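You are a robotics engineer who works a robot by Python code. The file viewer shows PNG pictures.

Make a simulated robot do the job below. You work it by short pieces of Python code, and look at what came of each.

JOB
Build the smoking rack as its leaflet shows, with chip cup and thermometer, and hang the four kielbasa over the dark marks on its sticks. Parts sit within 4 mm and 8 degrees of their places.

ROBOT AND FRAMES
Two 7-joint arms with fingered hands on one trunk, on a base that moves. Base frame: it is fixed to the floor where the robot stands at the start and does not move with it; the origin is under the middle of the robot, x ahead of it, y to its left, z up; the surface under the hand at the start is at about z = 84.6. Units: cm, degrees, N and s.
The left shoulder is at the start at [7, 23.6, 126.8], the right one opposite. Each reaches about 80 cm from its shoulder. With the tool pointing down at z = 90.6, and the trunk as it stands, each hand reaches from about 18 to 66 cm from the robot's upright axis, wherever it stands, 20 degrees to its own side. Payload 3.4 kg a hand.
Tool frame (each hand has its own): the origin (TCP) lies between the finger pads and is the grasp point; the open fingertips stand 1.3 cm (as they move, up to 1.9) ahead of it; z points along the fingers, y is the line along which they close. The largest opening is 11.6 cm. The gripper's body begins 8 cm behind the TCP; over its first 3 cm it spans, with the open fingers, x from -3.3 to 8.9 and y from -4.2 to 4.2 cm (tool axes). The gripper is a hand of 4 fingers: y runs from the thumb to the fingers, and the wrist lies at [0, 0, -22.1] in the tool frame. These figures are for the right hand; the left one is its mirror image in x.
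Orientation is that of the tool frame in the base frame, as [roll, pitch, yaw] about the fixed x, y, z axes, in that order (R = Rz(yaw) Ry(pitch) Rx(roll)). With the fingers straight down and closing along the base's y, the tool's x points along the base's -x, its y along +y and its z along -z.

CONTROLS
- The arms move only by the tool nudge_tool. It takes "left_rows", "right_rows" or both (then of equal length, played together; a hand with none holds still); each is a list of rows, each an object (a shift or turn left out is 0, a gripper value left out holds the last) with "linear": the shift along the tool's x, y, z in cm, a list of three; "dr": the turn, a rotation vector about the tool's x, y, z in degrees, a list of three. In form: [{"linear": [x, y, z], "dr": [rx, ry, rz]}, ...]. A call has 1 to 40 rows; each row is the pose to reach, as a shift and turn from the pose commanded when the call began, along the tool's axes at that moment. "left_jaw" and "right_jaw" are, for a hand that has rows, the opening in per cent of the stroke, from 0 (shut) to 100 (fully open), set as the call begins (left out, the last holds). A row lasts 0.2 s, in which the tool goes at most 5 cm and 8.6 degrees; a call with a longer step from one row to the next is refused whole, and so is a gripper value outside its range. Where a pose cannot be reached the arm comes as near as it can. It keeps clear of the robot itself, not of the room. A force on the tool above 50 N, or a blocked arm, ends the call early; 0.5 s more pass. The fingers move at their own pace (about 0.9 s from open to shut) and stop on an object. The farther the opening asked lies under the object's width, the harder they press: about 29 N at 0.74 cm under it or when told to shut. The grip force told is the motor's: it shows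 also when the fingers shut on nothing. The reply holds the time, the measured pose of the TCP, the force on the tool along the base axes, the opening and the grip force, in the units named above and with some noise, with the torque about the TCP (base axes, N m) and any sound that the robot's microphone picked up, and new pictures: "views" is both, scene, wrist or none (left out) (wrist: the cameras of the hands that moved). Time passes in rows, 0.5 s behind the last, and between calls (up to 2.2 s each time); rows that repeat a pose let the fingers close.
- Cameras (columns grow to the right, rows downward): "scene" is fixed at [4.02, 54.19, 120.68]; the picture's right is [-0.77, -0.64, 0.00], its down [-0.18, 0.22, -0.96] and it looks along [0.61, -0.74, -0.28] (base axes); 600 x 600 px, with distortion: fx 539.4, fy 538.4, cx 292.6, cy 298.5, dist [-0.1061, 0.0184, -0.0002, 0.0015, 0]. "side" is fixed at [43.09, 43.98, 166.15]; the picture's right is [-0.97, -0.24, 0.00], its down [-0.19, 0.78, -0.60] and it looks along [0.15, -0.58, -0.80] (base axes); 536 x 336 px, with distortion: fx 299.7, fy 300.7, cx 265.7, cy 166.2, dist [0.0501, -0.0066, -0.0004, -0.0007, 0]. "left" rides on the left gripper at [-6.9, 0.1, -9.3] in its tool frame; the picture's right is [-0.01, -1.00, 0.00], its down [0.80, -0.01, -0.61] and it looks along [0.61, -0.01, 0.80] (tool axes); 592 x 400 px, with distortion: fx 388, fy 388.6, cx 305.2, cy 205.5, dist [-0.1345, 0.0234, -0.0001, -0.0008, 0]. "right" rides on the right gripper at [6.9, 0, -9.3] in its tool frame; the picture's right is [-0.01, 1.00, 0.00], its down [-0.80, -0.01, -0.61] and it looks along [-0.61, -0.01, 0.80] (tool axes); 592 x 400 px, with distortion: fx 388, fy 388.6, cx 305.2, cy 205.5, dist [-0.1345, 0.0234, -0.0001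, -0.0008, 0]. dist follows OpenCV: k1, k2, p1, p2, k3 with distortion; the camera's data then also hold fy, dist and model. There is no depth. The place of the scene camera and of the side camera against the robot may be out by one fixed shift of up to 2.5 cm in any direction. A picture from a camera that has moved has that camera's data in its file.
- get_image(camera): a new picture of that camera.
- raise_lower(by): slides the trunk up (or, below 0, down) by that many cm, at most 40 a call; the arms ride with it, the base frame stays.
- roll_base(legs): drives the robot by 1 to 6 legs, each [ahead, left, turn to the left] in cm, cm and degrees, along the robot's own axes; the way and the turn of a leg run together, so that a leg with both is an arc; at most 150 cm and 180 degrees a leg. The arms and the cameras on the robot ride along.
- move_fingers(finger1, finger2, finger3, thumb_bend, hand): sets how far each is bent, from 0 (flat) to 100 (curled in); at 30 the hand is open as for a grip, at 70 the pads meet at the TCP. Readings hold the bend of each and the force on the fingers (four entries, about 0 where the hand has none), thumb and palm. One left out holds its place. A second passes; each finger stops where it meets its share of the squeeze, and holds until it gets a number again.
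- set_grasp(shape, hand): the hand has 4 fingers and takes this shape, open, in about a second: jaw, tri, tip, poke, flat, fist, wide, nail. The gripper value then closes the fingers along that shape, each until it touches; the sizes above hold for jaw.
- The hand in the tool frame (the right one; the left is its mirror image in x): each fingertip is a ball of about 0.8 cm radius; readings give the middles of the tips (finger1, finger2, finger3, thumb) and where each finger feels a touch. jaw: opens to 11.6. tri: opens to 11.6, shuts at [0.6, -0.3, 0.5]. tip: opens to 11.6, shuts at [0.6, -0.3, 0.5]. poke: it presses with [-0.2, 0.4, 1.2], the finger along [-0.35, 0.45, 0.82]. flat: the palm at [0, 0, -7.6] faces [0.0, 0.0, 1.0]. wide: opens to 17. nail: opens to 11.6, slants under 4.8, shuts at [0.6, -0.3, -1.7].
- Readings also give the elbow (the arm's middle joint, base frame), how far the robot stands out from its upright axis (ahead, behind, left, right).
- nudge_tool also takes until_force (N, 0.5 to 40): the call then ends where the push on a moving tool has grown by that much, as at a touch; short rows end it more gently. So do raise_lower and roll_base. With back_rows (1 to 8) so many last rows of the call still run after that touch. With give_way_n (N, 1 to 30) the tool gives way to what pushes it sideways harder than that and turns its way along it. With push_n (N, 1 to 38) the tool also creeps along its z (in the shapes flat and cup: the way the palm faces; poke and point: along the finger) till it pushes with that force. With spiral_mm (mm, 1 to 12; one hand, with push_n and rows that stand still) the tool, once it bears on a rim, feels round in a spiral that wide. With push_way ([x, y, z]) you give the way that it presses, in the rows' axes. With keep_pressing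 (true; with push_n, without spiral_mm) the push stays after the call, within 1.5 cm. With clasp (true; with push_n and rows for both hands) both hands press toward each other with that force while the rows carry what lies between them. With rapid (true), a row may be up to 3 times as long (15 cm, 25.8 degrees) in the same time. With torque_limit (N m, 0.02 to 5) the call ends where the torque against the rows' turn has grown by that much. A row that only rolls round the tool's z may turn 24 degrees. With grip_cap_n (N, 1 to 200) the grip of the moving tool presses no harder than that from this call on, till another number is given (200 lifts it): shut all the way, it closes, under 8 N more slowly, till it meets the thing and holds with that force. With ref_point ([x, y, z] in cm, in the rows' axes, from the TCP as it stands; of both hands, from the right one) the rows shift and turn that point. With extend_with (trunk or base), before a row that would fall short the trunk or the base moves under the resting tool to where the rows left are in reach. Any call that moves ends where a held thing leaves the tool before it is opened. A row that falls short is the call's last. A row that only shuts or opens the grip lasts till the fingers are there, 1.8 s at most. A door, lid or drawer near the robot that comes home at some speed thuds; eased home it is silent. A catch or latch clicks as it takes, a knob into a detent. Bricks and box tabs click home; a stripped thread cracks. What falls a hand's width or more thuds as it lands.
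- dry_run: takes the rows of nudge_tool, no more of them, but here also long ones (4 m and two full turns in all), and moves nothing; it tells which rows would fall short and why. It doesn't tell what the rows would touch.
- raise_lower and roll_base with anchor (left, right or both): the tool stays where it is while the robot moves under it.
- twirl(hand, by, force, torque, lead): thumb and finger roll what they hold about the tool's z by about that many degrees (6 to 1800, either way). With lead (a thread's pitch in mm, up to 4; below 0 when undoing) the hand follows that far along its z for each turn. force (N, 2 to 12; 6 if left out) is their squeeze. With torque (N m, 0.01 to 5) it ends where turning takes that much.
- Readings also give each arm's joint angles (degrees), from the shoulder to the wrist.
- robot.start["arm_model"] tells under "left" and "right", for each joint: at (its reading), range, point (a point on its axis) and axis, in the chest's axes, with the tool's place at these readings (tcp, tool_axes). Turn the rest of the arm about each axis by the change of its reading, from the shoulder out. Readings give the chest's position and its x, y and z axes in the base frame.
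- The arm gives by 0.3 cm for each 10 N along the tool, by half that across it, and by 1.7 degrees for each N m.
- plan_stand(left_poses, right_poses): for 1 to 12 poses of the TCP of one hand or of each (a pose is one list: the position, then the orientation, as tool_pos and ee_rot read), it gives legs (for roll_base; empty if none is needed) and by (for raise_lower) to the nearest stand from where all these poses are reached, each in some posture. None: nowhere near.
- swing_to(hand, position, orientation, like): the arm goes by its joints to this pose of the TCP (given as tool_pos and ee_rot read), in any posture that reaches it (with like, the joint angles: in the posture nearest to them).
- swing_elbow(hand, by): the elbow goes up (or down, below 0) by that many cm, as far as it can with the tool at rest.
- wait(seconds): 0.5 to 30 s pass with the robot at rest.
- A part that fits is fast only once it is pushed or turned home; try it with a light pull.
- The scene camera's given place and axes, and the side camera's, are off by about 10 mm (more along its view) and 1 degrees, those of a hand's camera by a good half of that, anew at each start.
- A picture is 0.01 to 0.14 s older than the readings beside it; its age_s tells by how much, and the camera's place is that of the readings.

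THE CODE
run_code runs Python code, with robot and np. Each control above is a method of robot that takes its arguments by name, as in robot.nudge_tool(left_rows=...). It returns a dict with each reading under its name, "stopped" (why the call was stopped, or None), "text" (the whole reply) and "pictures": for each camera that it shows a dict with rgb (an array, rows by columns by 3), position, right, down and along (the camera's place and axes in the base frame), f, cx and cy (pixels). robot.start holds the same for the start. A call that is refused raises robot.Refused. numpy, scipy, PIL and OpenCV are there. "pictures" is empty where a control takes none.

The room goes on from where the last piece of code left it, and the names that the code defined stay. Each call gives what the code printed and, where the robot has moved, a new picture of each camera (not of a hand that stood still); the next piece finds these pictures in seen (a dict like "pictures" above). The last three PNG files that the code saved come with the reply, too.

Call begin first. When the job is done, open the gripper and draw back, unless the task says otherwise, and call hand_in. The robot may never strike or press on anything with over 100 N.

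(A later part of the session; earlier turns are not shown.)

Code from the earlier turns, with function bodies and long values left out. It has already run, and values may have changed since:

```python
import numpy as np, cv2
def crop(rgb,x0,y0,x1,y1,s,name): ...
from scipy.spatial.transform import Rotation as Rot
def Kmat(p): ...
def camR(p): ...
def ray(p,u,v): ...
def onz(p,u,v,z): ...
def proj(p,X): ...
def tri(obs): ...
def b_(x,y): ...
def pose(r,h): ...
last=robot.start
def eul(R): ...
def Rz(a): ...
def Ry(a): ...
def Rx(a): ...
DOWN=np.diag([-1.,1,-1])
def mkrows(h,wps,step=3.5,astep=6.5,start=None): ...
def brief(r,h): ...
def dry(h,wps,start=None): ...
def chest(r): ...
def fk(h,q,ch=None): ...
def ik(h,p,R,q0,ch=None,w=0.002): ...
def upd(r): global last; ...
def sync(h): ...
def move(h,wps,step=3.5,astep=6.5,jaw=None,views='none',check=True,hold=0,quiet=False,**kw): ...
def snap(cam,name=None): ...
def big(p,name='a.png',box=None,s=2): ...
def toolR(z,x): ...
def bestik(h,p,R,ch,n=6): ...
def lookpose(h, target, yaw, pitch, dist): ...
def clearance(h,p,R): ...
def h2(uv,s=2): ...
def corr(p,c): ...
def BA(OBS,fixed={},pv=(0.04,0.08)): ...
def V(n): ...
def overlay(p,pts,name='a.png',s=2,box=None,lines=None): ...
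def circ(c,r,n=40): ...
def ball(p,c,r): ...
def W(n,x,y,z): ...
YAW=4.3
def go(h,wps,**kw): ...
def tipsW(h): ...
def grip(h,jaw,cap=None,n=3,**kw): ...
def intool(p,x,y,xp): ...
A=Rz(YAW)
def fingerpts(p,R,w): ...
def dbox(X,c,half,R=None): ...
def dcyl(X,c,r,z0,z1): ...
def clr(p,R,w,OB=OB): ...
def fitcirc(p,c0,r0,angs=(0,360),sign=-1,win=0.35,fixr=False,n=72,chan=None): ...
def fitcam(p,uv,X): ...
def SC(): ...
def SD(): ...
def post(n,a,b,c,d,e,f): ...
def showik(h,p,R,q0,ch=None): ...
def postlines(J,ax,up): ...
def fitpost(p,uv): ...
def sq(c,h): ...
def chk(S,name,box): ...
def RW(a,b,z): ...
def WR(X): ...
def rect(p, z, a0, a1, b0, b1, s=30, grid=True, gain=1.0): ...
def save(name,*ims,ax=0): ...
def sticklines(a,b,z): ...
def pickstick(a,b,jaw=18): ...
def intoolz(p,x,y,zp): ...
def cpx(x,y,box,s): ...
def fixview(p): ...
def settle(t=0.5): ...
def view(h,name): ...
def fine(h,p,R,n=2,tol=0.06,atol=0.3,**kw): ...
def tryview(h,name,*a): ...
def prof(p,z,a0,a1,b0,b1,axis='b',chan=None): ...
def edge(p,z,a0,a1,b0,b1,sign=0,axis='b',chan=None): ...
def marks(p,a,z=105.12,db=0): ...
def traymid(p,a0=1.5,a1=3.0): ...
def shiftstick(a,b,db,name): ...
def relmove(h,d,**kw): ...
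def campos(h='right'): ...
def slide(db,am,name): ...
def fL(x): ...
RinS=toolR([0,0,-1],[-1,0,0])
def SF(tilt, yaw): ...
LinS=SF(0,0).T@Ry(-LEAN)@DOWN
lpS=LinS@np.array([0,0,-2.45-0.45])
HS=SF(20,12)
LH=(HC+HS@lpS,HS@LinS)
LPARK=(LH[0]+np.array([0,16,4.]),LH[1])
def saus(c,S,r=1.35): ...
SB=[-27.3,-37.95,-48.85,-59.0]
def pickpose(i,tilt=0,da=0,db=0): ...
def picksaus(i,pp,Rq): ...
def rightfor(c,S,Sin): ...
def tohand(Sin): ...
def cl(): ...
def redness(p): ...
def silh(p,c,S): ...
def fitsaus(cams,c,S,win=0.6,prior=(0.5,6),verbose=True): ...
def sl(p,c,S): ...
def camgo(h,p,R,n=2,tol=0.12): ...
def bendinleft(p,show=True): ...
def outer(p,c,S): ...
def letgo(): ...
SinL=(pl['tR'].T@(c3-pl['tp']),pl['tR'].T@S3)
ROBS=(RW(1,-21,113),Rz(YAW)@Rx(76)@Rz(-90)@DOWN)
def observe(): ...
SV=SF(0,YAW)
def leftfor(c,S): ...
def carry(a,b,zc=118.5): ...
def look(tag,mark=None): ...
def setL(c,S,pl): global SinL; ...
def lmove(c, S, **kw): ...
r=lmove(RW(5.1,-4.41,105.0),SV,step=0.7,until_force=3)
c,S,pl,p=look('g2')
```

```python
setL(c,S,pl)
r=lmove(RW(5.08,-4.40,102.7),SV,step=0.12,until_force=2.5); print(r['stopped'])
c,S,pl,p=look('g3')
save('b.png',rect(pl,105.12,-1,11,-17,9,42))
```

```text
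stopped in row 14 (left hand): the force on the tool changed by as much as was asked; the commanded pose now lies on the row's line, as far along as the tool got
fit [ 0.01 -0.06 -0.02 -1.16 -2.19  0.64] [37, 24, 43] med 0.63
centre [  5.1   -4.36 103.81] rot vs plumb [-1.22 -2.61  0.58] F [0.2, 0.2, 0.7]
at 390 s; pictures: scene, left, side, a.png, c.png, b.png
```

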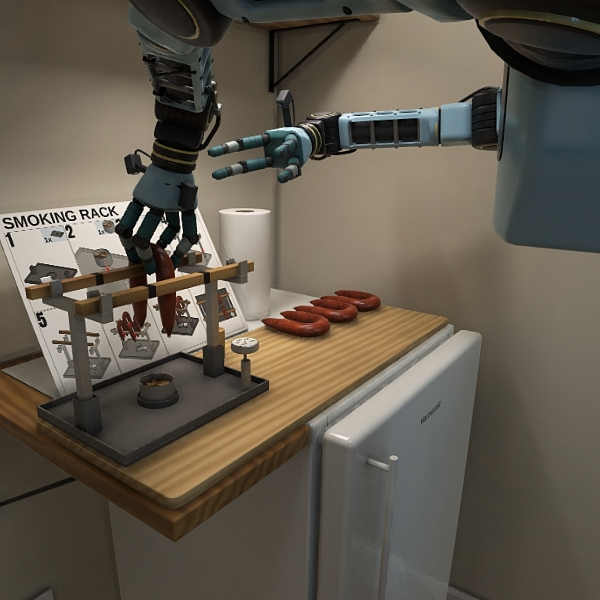

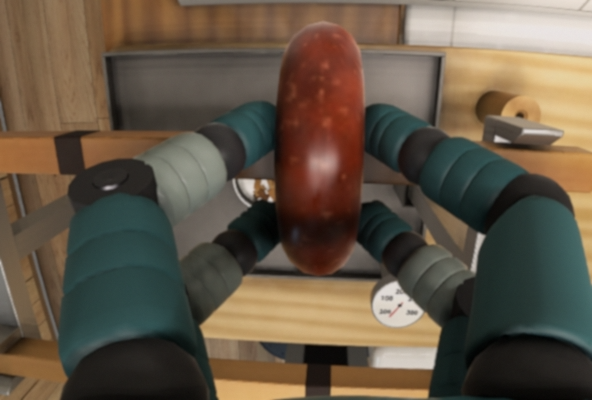

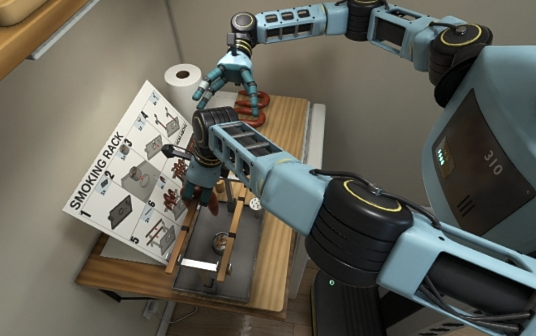

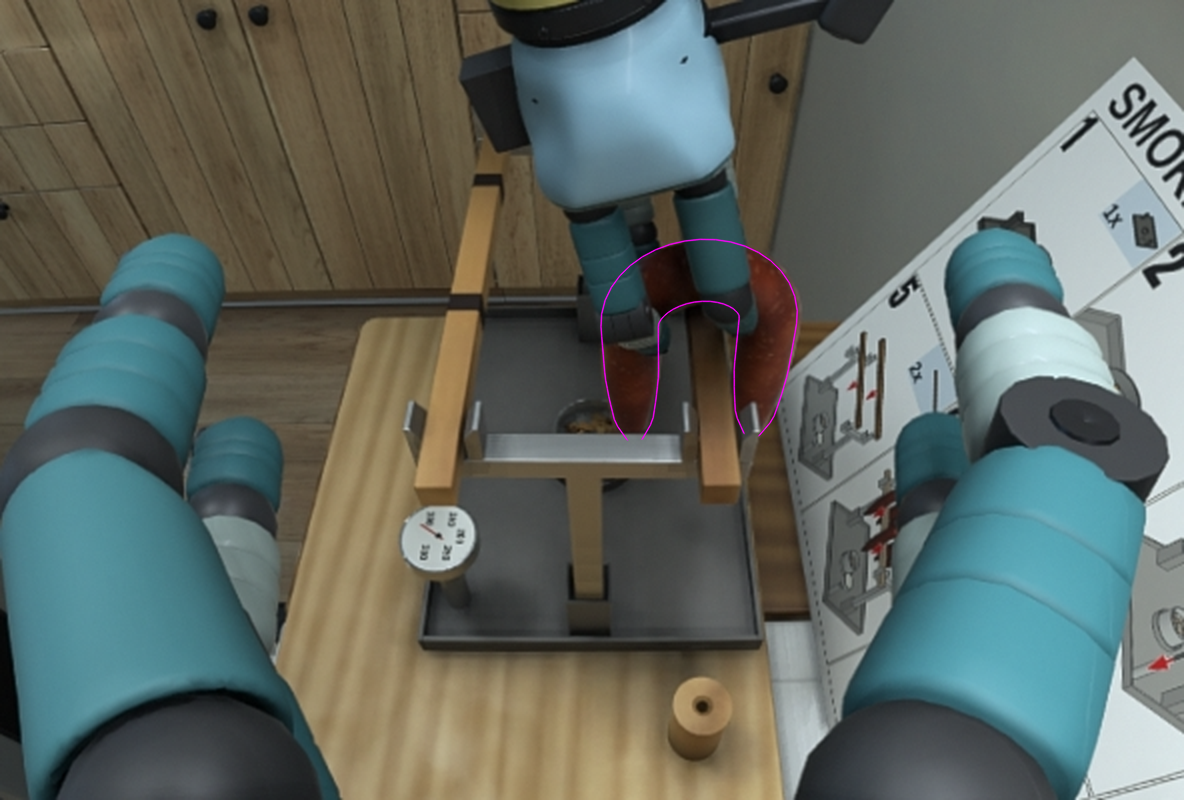

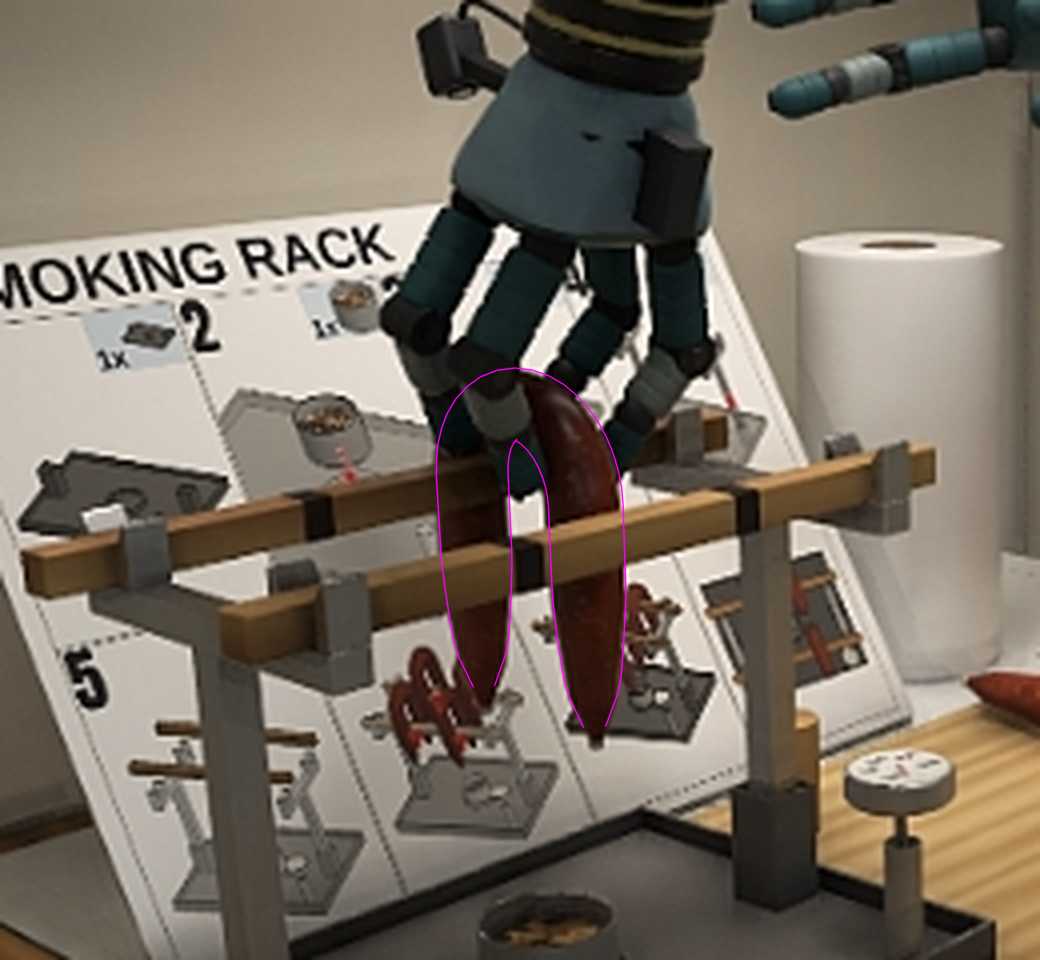

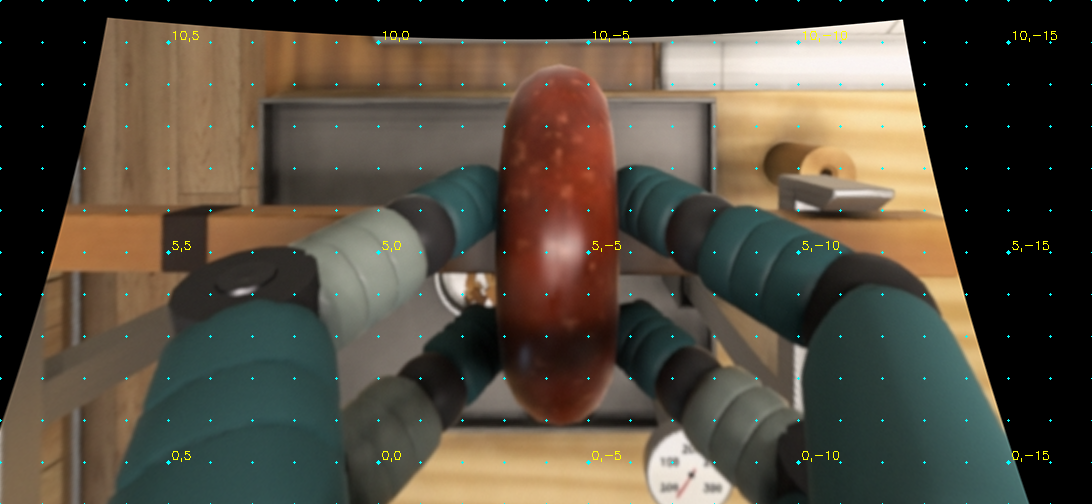

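```python
r=settle(); print('\n'.join(l for l in r['text'].split('\n') if l.startswith('left')))
print([WR(pl['tp']+pl['tR']@np.array(t)) for t in r['left_fingertips']])
q=dict(p); q['rgb']=np.clip(p['rgb']*2.5,0,255).astype(np.uint8); big(q,'a.png',(280,100,420,230),7)
```

```text
left_tool_pos: [67.48, 11.85, 105.93]
left_ee_rot: [176.4, 16.8, -176.9]
left_force: [-0.2, 0.6, -0.5]
left_mean force: [0.17, 0.61, 0.07]
left_moment: [0.02, 0.01, -0.01]
left_width: 2.37
left_grasp_force: 12.2
left_shape: jaw
left_bend: [63.0, 64.0, 63.0, 62.0]
left_finger forces: [9.8, 9.6, 9.5, 0.0, 9.9, 0.0]
left_fingertips: [[-1.91, 1.81, 0.37], [1.87, 1.7, 0.38], [1.94, -1.87, 0.4], [-1.94, -1.73, 0.33]]
left_touch: [[-1.87, 1.28, 0.35], [1.8, 1.17, 0.32], [1.87, -1.4, 0.48], [-1.77, -1.3, 0.4]]
left_joint angles: [101.5, -13.5, -122.2, 48.5, -73.5, 64.4, -38.4]
left_elbow: [37.3, 28.15, 134.47]
[array([  6.42,  -2.65, 106.26]), array([  2.8 ,  -2.69, 105.17]), array([  2.73,  -6.25, 104.9 ]), array([  6.43,  -6.19, 106.08])]
at 390 s; pictures: scene, side, a.png
```

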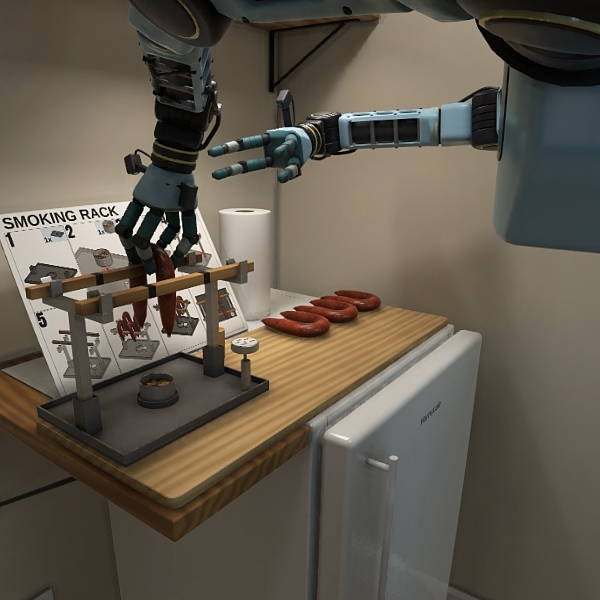

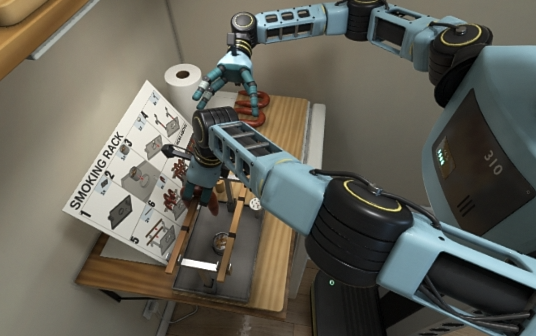

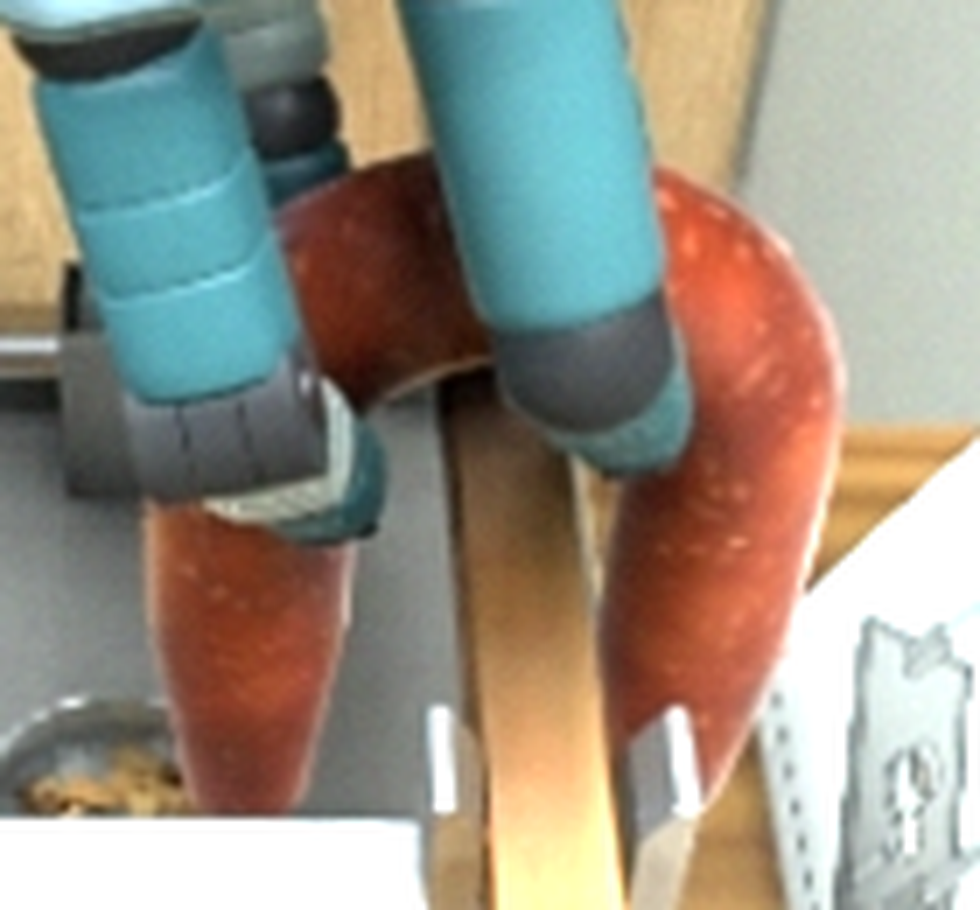

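```python
def release(tag):
    grip('left',26,n=4); grip('left',38,n=3); settle(1.0)
    view('left',tag+'a')
    r=relmove('left',[-0.4,0,2.2],step=0.5,until_force=3); assert not r['stopped']
    relmove('left',[-0.8,0,4],step=1.5)
    grip('left',100,n=2); settle(1.5)
    view('left',tag+'l'); view('right',tag)
release('r1')
pl=V('r1l'); p=V('r1'); sc=SC()
c,S=fitsaus([(p,0.07),(pl,0.07),(sc,0.15)],RW(5.15,-4.35,103.5),SV,win=0.6); print('centre',WR(c),'rot',np.degrees(Rot.from_matrix(A.T@S@SV.T@A).as_rotvec()))
overlay(p,[],'a.png',lines=sl(p,c,S)); save('b.png',rect(pl,105.12,-7,11,-17,9,42)); overlay(sc,[],'c.png',s=4,box=(20,200,280,420),lines=sl(sc,c,S))
```

```text
left pos [67.47, 11.84, 105.94] rot [176.4, 16.8, -176.9] F [0.2, -0.4, 0.5] M [0.01, 0.0, 0.03] w 3.08 g 0.2 | q [101.5, -13.5, -122.2, 48.5, -73.5, 64.4, -38.4] elb [37.3, 28.15, 134.47] | stop: None
   fingers [0.0, 0.0, 0.1, 0.0, 0.0, 0.0] tips [[-1.92, 2.36, 0.4], [1.9, 2.33, 0.44], [1.87, -2.22, 0.39], [-1.9, -2.24, 0.35]]
left pos [67.48, 11.82, 105.95] rot [176.4, 16.9, -176.9] F [-0.7, -1.5, 0.5] M [0.01, -0.01, 0.03] w 4.54 g 0.1 | q [101.5, -13.5, -122.2, 48.5, -73.5, 64.3, -38.3] elb [37.3, 28.15, 134.47] | stop: None
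   fingers [0.0, 0.0, 0.0, 0.0, 0.7, 0.0] tips [[-1.79, 2.97, 0.49], [1.94, 3.01, 0.39], [1.92, -2.99, 0.5], [-1.95, -3.13, 0.44]]
left pos [66.26, 11.96, 112.03] rot [176.4, 16.8, -176.9] F [0.3, 0.5, -0.4] M [0.0, 0.0, 0.02] w 11.53 g 0.1 | q [109.0, -8.8, -116.4, 56.4, -73.7, 70.0, -36.3] elb [36.92, 30.21, 138.3] | stop: None
   fingers [0.0, 0.0, 0.1, 0.0, 0.0, 0.0] tips [[-1.86, 6.64, 0.55], [1.84, 6.58, 0.45], [1.94, -6.59, 0.49], [-1.98, -6.53, 0.37]]
fit [ 0.31  0.13  0.09 -0.04  0.72  0.14] [55, 24, 58] med 0.4
centre [  5.47  -4.25 103.59] rot [0.01 0.73 0.14]
at 402 s; pictures: scene, left, side, a.png, b.png, c.png
```

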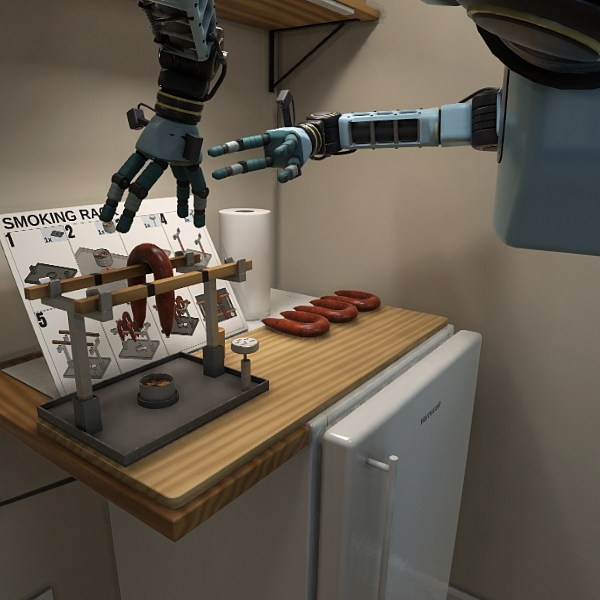

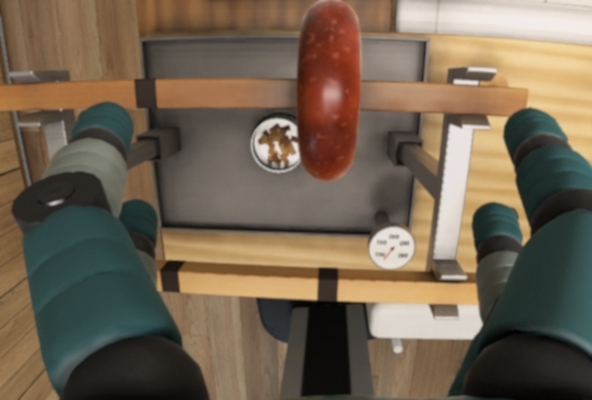

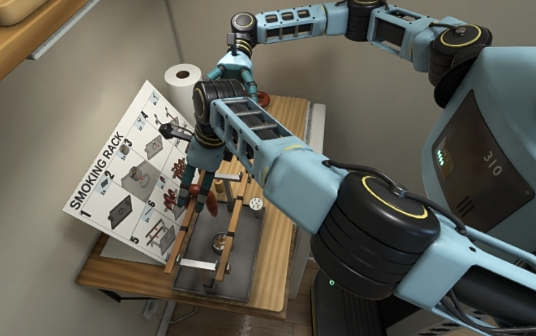

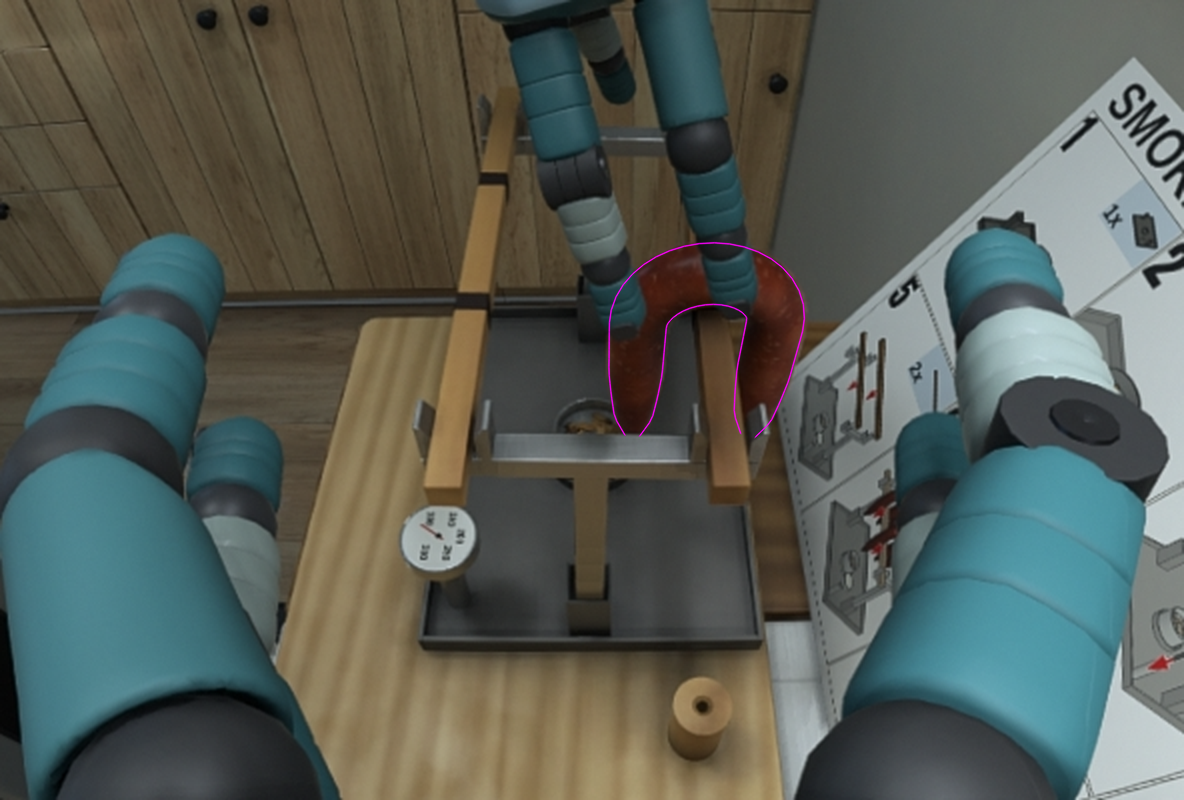

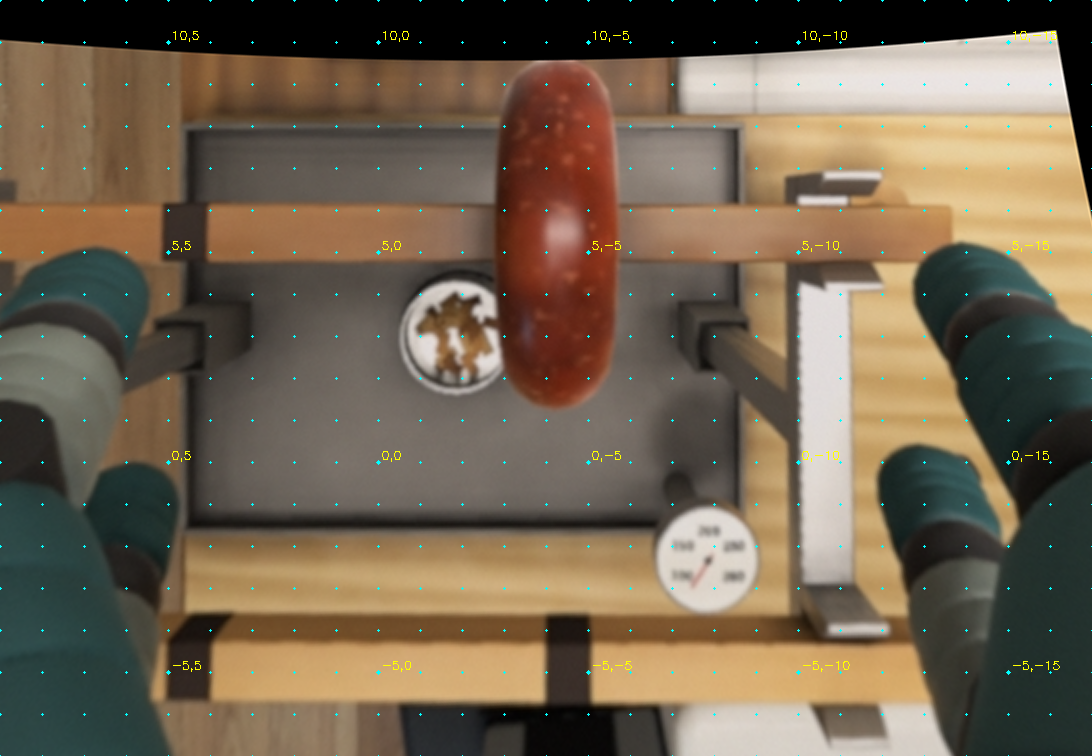

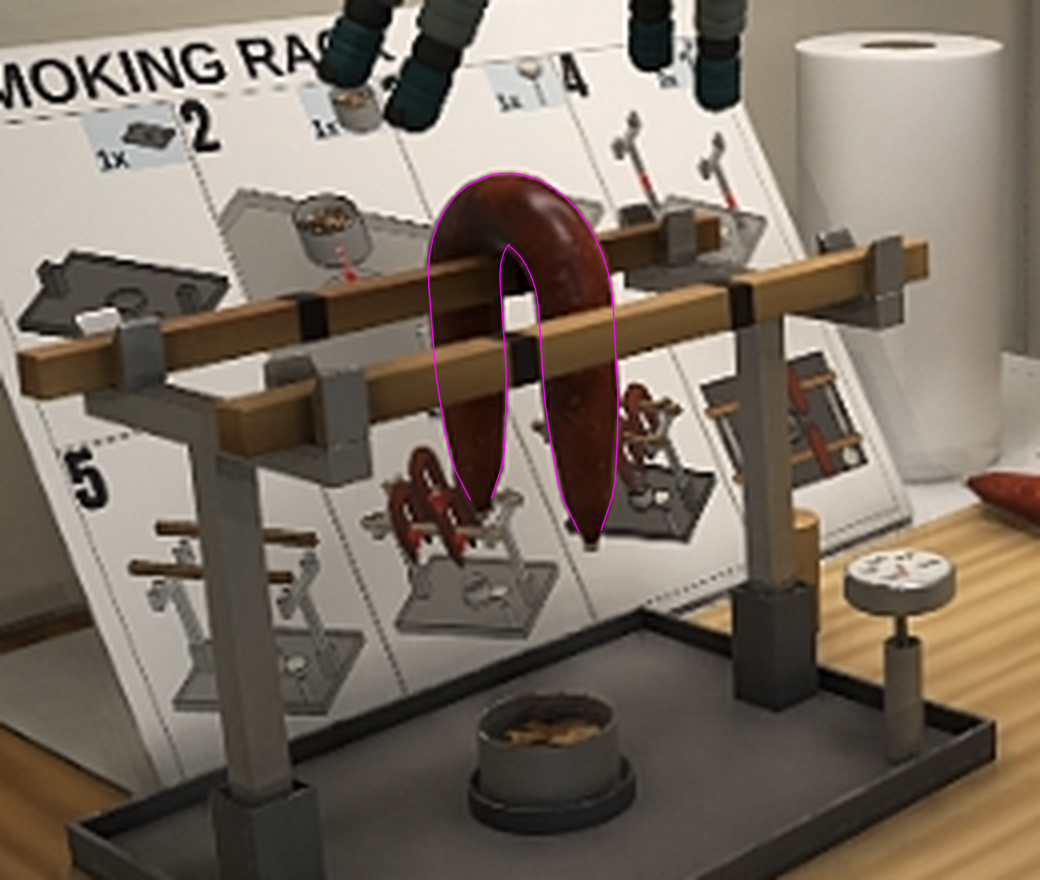

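```python
def leftpark():
    settle(); p0,R0_=pose(last,'left')
    go('left',[(p0+[-2,0,6],R0_),([52,16,120],LH[1]),LPARK],jaw=45,quiet=True)
leftpark(); brief(last,'left')
pp,Rq=pickpose(1,0)
def topick(pp,Rq):
    go('right',[([62,-14,114],Rz(YAW)@Rx(40)@Rz(-90)@DOWN),([62,-22,106],Rz(-70)@DOWN)],jaw=33,quiet=True)
    go('right',[([pp[0]-3,pp[1],101],Rz(-20)@DOWN),(pp+[0,0,10],Rq)],quiet=True)
    go('right',(pp+[0,0,4.5],Rq),step=1.5)
topick(pp,Rq)
view('right','u2'); p=V('u2'); overlay(p,[],lines=saus(RW(0.95,SB[1],87.9),A))
```

```text
left pos [43.96, 14.77, 119.9] rot [-159.2, 16.9, -161.5] F [0.3, -0.5, 0.5] M [0.01, 0.01, -0.02] w 5.17 g 0.1 | q [132.9, 34.9, -108.6, 132.1, -79.6, 55.2, 9.7] elb [25.26, 48.28, 146.69] | stop: None
right pos [69.65, -18.62, 93.0] rot [179.9, 0.2, -176.0] F [0.1, 0.6, 0.0] M [0.0, 0.0, -0.01] w 3.87 g 0.1 | q [69.0, 48.9, -85.0, 63.8, 82.3, -73.8, -66.9] elb [42.15, -29.03, 124.09] | stop: None
   err [ 0.1 -0.1  0.1] [ 0.11 -0.19 -0.3 ]
at 413 s; pictures: scene, right, left, side, a.png
```

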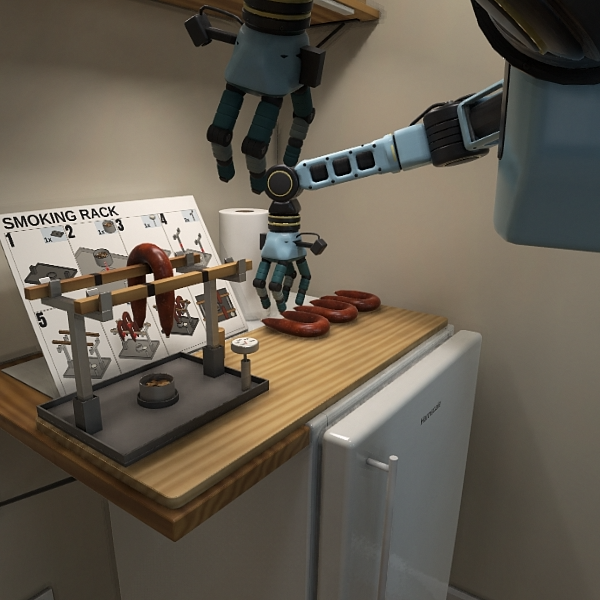

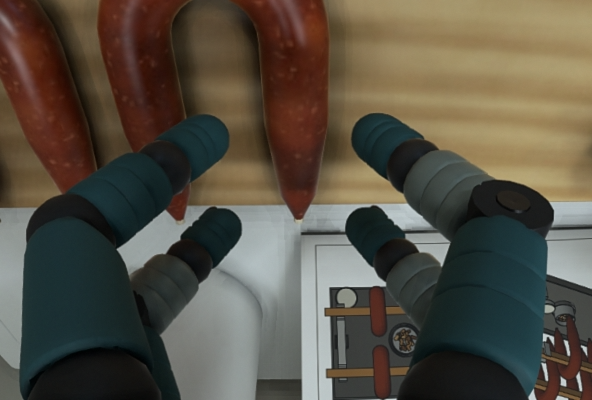

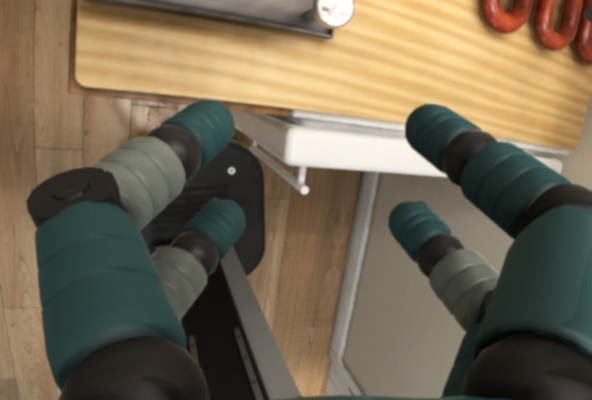

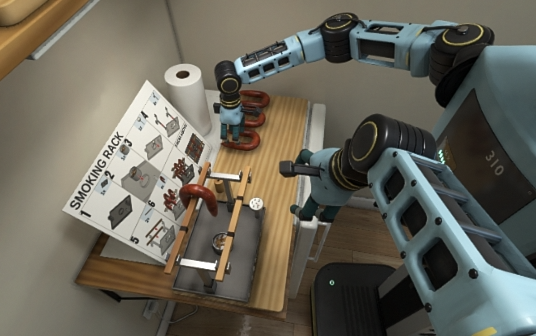

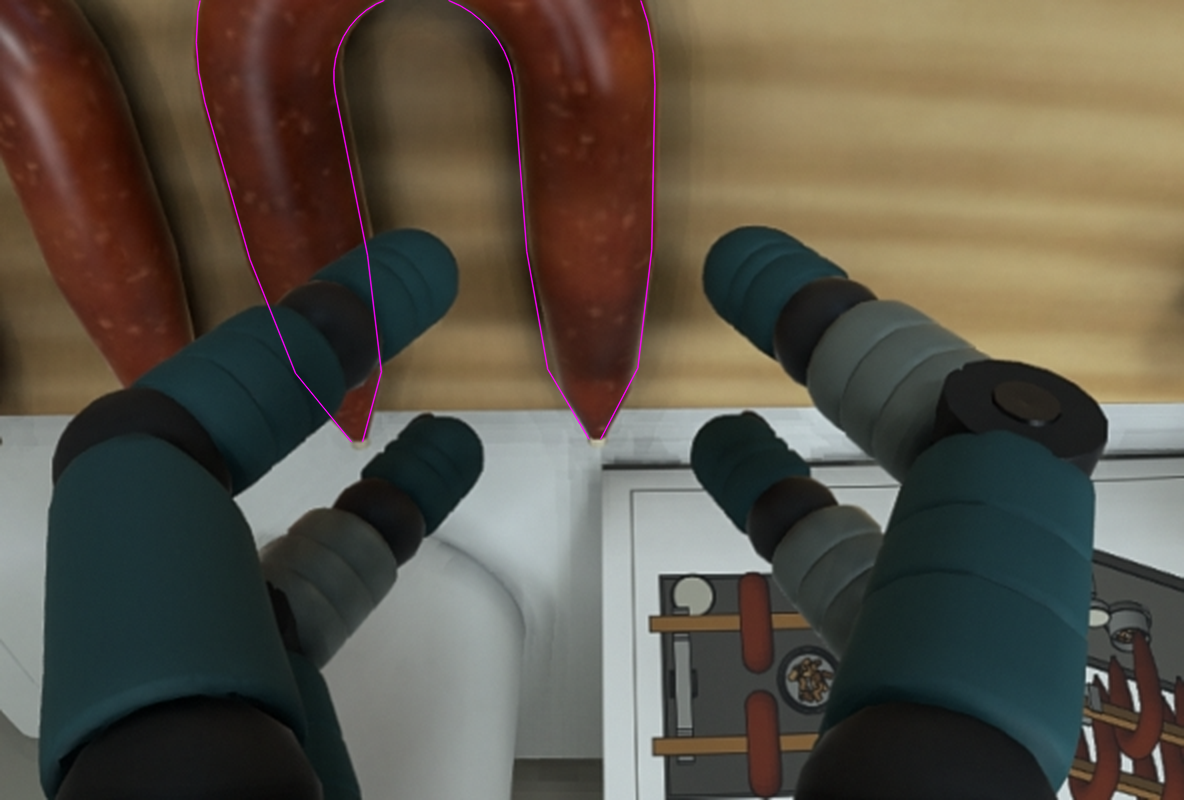

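```python
Sin=picksaus(1,pp,Rq)
assert min(np.array(last['right_finger forces'])[[0,1,2,4]])>5
HC=np.array([45.,-2,118.5]); LH=(HC+HS@lpS,HS@LinS); LPARK=(LH[0]+np.array([0,16,4.]),LH[1])
go('left',LPARK,quiet=True)
Sin=(np.array([3.35,-3.06,0.55]),Rx(0)@RinS.T)
def tohand(Sin):
    RH=rightfor(HC,HS,Sin); p0,R0_=pose(last,'right')
    w1=([p0[0]-4,min(p0[1],-18),103],Rz(0)@DOWN); w2=([54,-20,110],Rz(-78)@DOWN)
    go('right',[w1,w2],step=2.5,astep=5,quiet=True)
    go('right',[([49,-10,116],Rz(12)@Rx(40)@Rz(-90)@DOWN),RH],step=2.5,astep=5)
tohand(Sin)
def approach(tag):
    view('right',tag); p=V(tag); sc=SC()
    c,S=fitsaus([(p,0.05),(sc,0.15)],p['tp']+p['tR']@Sin[0],p['tR']@Sin[1],prior=(0.3,3))
    LG=(c+S@lpS,S@LinS)
    go('left',[(LG[0]-LG[1][:,2]*8+[0,2,0],LG[1]),(LG[0]-LG[1][:,2]*4,LG[1])],step=2,quiet=True)
    view('left',tag+'l'); pl=V(tag+'l'); c,S=fitsaus([(p,0.07),(pl,0.05),(sc,0.15)],c,S,prior=(0.3,2))
    LG=(c+S@lpS,S@LinS); v=view('left','tmp'); p0,R0_=pose(last,'left')
    r=go('left',(p0+LG[0]-v['tp'],LG[1]@v['tR'].T@R0_),step=0.8,until_force=4,quiet=True); assert not r['stopped']
    camgo('left',*LG,n=1)
    view('left',tag+'m'); pl=V(tag+'m'); bendinleft(pl); big(pl,'b.png'); overlay(p,[],'a.png',lines=sl(p,c,S)); sc=SC(); overlay(sc,[],'c.png',s=6,box=(280,90,420,250),lines=sl(sc,c,S))
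    return c,S
c,S=approach('i2')
```

```text
right pos [69.61, -18.35, 88.33] rot [-179.9, -0.4, -175.4] F [0.4, 0.6, -0.5] M [0.0, 0.02, 0.01] w 3.87 g 0.0 | q [64.5, 43.9, -85.0, 55.8, 81.8, -69.4, -70.2] elb [42.42, -27.38, 121.87] | stop: None
   err [ 0.06  0.17 -0.07] [-0.13  0.39  0.3 ]
tcp [  4.3  -34.63  88.41] want [  4.25 -34.85  88.4 ]
right pos [69.61, -18.39, 88.3] rot [-180.0, -0.3, -175.5] F [1.0, -1.1, -0.6] M [0.05, -0.03, 0.0] w 2.44 g 12.4 | q [64.4, 44.0, -85.0, 55.9, 81.8, -69.2, -70.2] elb [42.42, -27.38, 121.87] | stop: None
   fingers [9.5, 9.7, 9.8, 0.0, 9.5, 0.1] tips [[1.94, 1.86, 0.4], [-1.87, 1.69, 0.38], [-1.9, -1.86, 0.34], [1.94, -1.89, 0.38]]
right pos [69.49, -18.85, 93.22] rot [-180.0, -0.3, -175.5] F [-0.5, 0.4, -2.1] M [0.03, -0.02, -0.01] w 2.44 g 11.7 | q [69.7, 49.6, -85.6, 64.5, 82.8, -74.4, -67.4] elb [41.94, -29.73, 124.6] | stop: None
[9.4, 9.9, 9.9, 0.1, 9.4, 0.1]
right pos [48.59, -2.96, 115.33] rot [179.8, -70.1, 102.4] F [-0.2, -0.2, -1.6] M [-0.01, -0.05, -0.01] w 2.43 g 12.5 | q [68.3, 88.4, -82.6, 117.8, 156.7, -58.0, -2.6] elb [28.67, -40.85, 130.02] | stop: None
   err [ 0.25  0.03 -0.21] [ 0.11 -0.05  0.21]
fit [-0.25  0.31 -0.21 -0.36 -1.17 -2.07] [58, 69] med 0.46
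fit [ 0.08 -0.11  0.08  5.31  2.19 -0.62] [64, 24, 70] med 0.72
camgo err [-0.06 -0.01  0.01] 0.54 F [-0.2, -0.1, -0.1]
bend centre in left tool [ 0.47 -0.11  4.02] rows 26.2 251.8 pts [-2.59 -0.08  3.53] [ 1.5  -0.14  1.09]
at 440 s; pictures: scene, right, left, side, b.png, a.png, c.png
```

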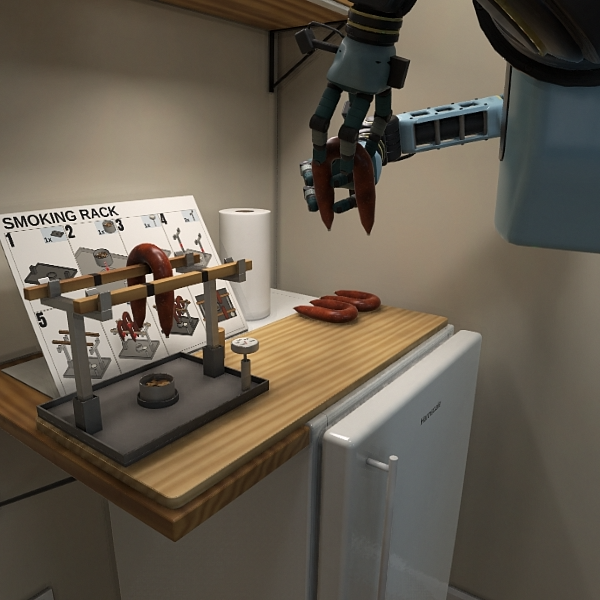

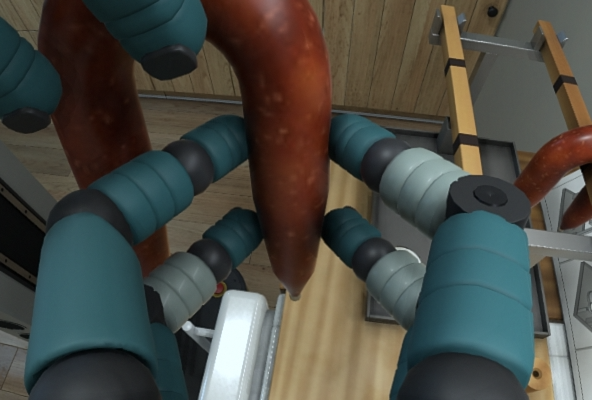

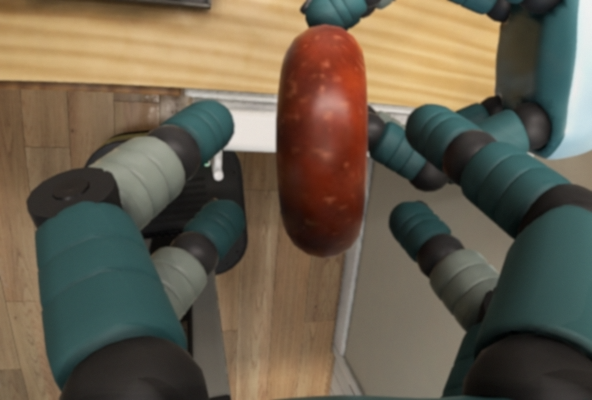

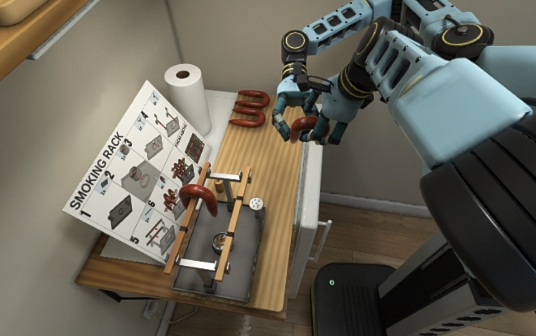

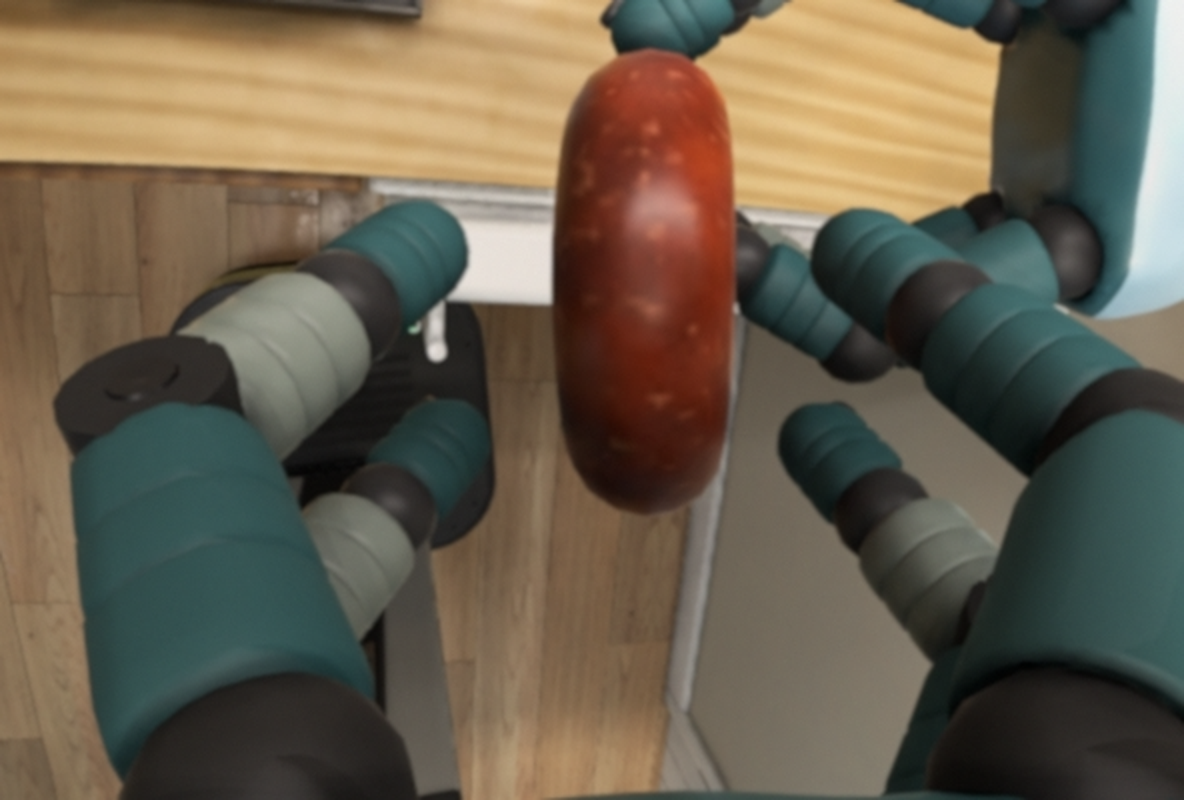

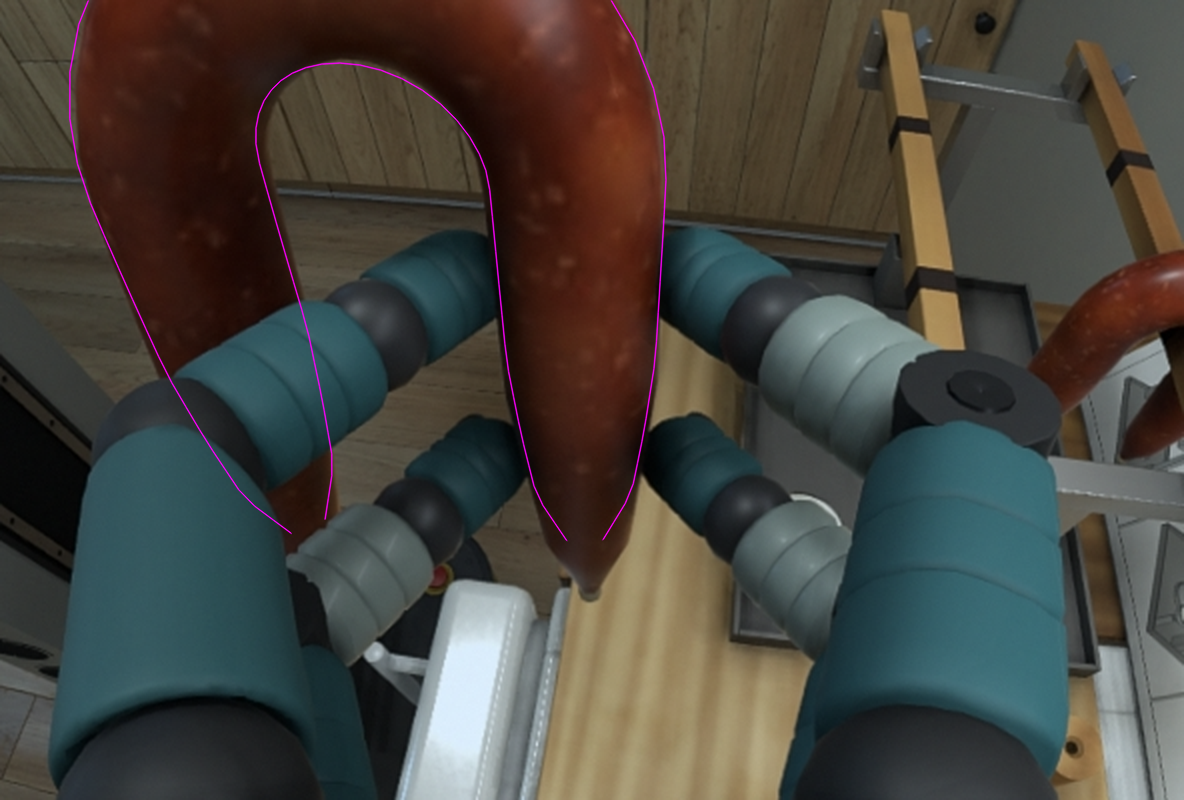

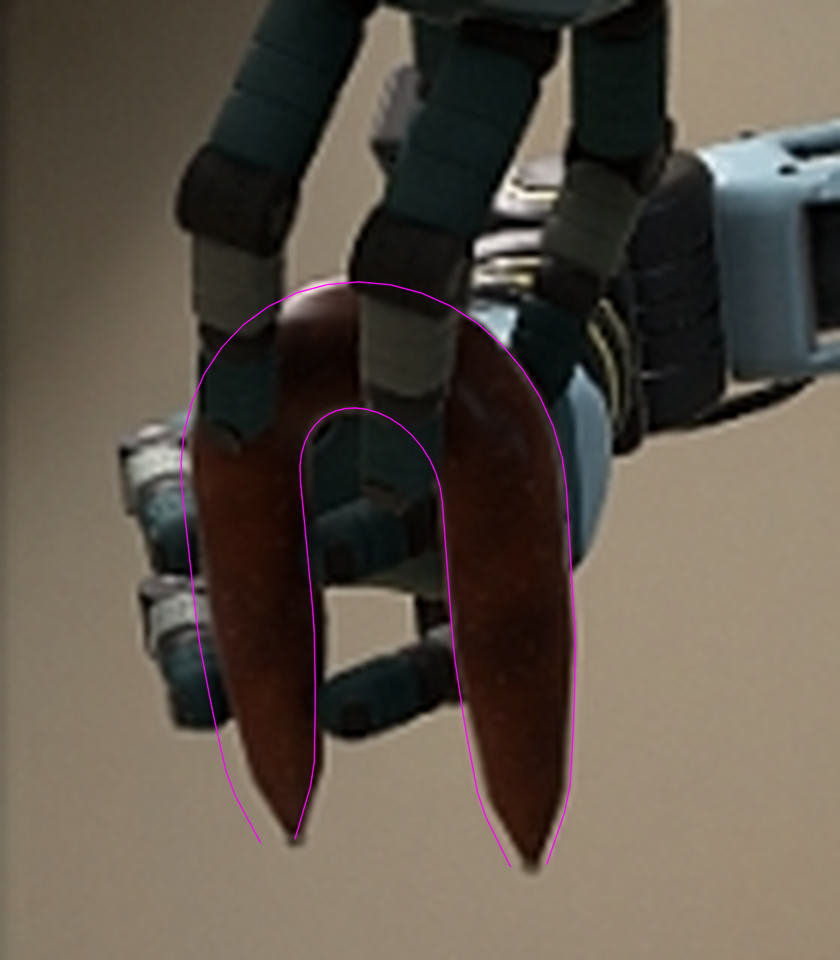

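```python
def take(tag):
    global SinL
    grip('left',5,cap=12,n=6); settle()
    assert min(np.array(last['left_finger forces'])[[0,1,2,4]])>6 and last['left_width']>2.1
    letgo()
    view('left',tag+'l'); pl=V(tag+'l'); view('right',tag); p=V(tag); sc=SC()
    c,S=fitsaus([(p,0.07),(pl,0.12),(sc,0.15)],pl['tp']+pl['tR']@np.array([-0.1,0,2.7]),pl['tR']@Rx(4)@LinS.T); setL(c,S,pl); print(SinL[0],np.degrees(Rot.from_matrix(SinL[1]@LinS).as_rotvec()))
take('j2')
ROBS=(RW(0,-21,118),Rz(YAW)@Rx(72)@Rz(-90)@DOWN)
def observe(): go('right',[([54,-13,118],Rz(8)@Rx(70)@Rz(-90)@DOWN),ROBS],quiet=True)
observe()
carry(-4.95,-4.52,119)
c,S,pl,p=look('g4')
```

```text
left pos [44.24, -1.22, 121.03] rot [-163.9, 17.7, -165.7] F [1.5, -1.2, 0.0] M [-0.06, 0.01, 0.05] w 2.45 g 12.4 | q [133.9, -0.9, -100.9, 105.5, -70.7, 58.2, 14.5] elb [30.48, 32.05, 149.51] | stop: None
   fingers [10.0, 7.9, 10.3, 0.1, 8.5, 0.1] tips [[-1.89, 1.95, 0.38], [1.9, 1.66, 0.36], [1.85, -1.85, 0.44], [-1.87, -1.78, 0.46]]
right pos [48.56, -2.76, 115.26] rot [-179.9, -70.1, 102.1] F [0.3, 0.1, 1.2] M [0.04, -0.01, 0.01] w 3.89 g 0.1 | q [68.2, 88.2, -82.6, 117.9, 156.6, -57.7, -2.4] elb [28.77, -40.81, 129.79] | stop: None
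   fingers [0.0, 0.1, 0.1, 0.0, 0.0, 0.0] tips [[1.87, 2.58, 0.34], [-1.87, 2.67, 0.38], [-1.92, -2.7, 0.47], [1.88, -2.67, 0.38]]
left [9.3, 7.9, 8.5, 0.1, 8.0, 0.1] [0.8, -0.3, 0.5]
fit [-0.18 -0.09 -0.06 -0.13 -0.57  1.29] [70, 24, 71] med 0.45
[ 0.1  -0.04  2.71] [ 3.87 -0.9  -1.09]
left pos [57.27, 10.7, 118.28] rot [175.7, 17.2, -176.8] F [-0.1, -0.4, -1.2] M [-0.03, -0.01, -0.04] w 2.43 g 11.9 | q [123.3, 0.1, -111.6, 83.4, -71.6, 72.8, -20.8] elb [33.68, 33.68, 145.28] | stop: None
   err [-0.14 -0.14  0.17] [ 0.1  -0.14  0.03]
fit [ 0.16 -0.06 -0.11 -1.37 -0.3  -0.34] [60, 24, 73] med 0.65
centre [ -4.94  -4.73 115.56] rot vs plumb [-1.48 -0.18 -0.31] F [-0.1, 0.1, -1.1]
at 456 s; pictures: scene, right, left, side, a.png, b.png, c.png
```

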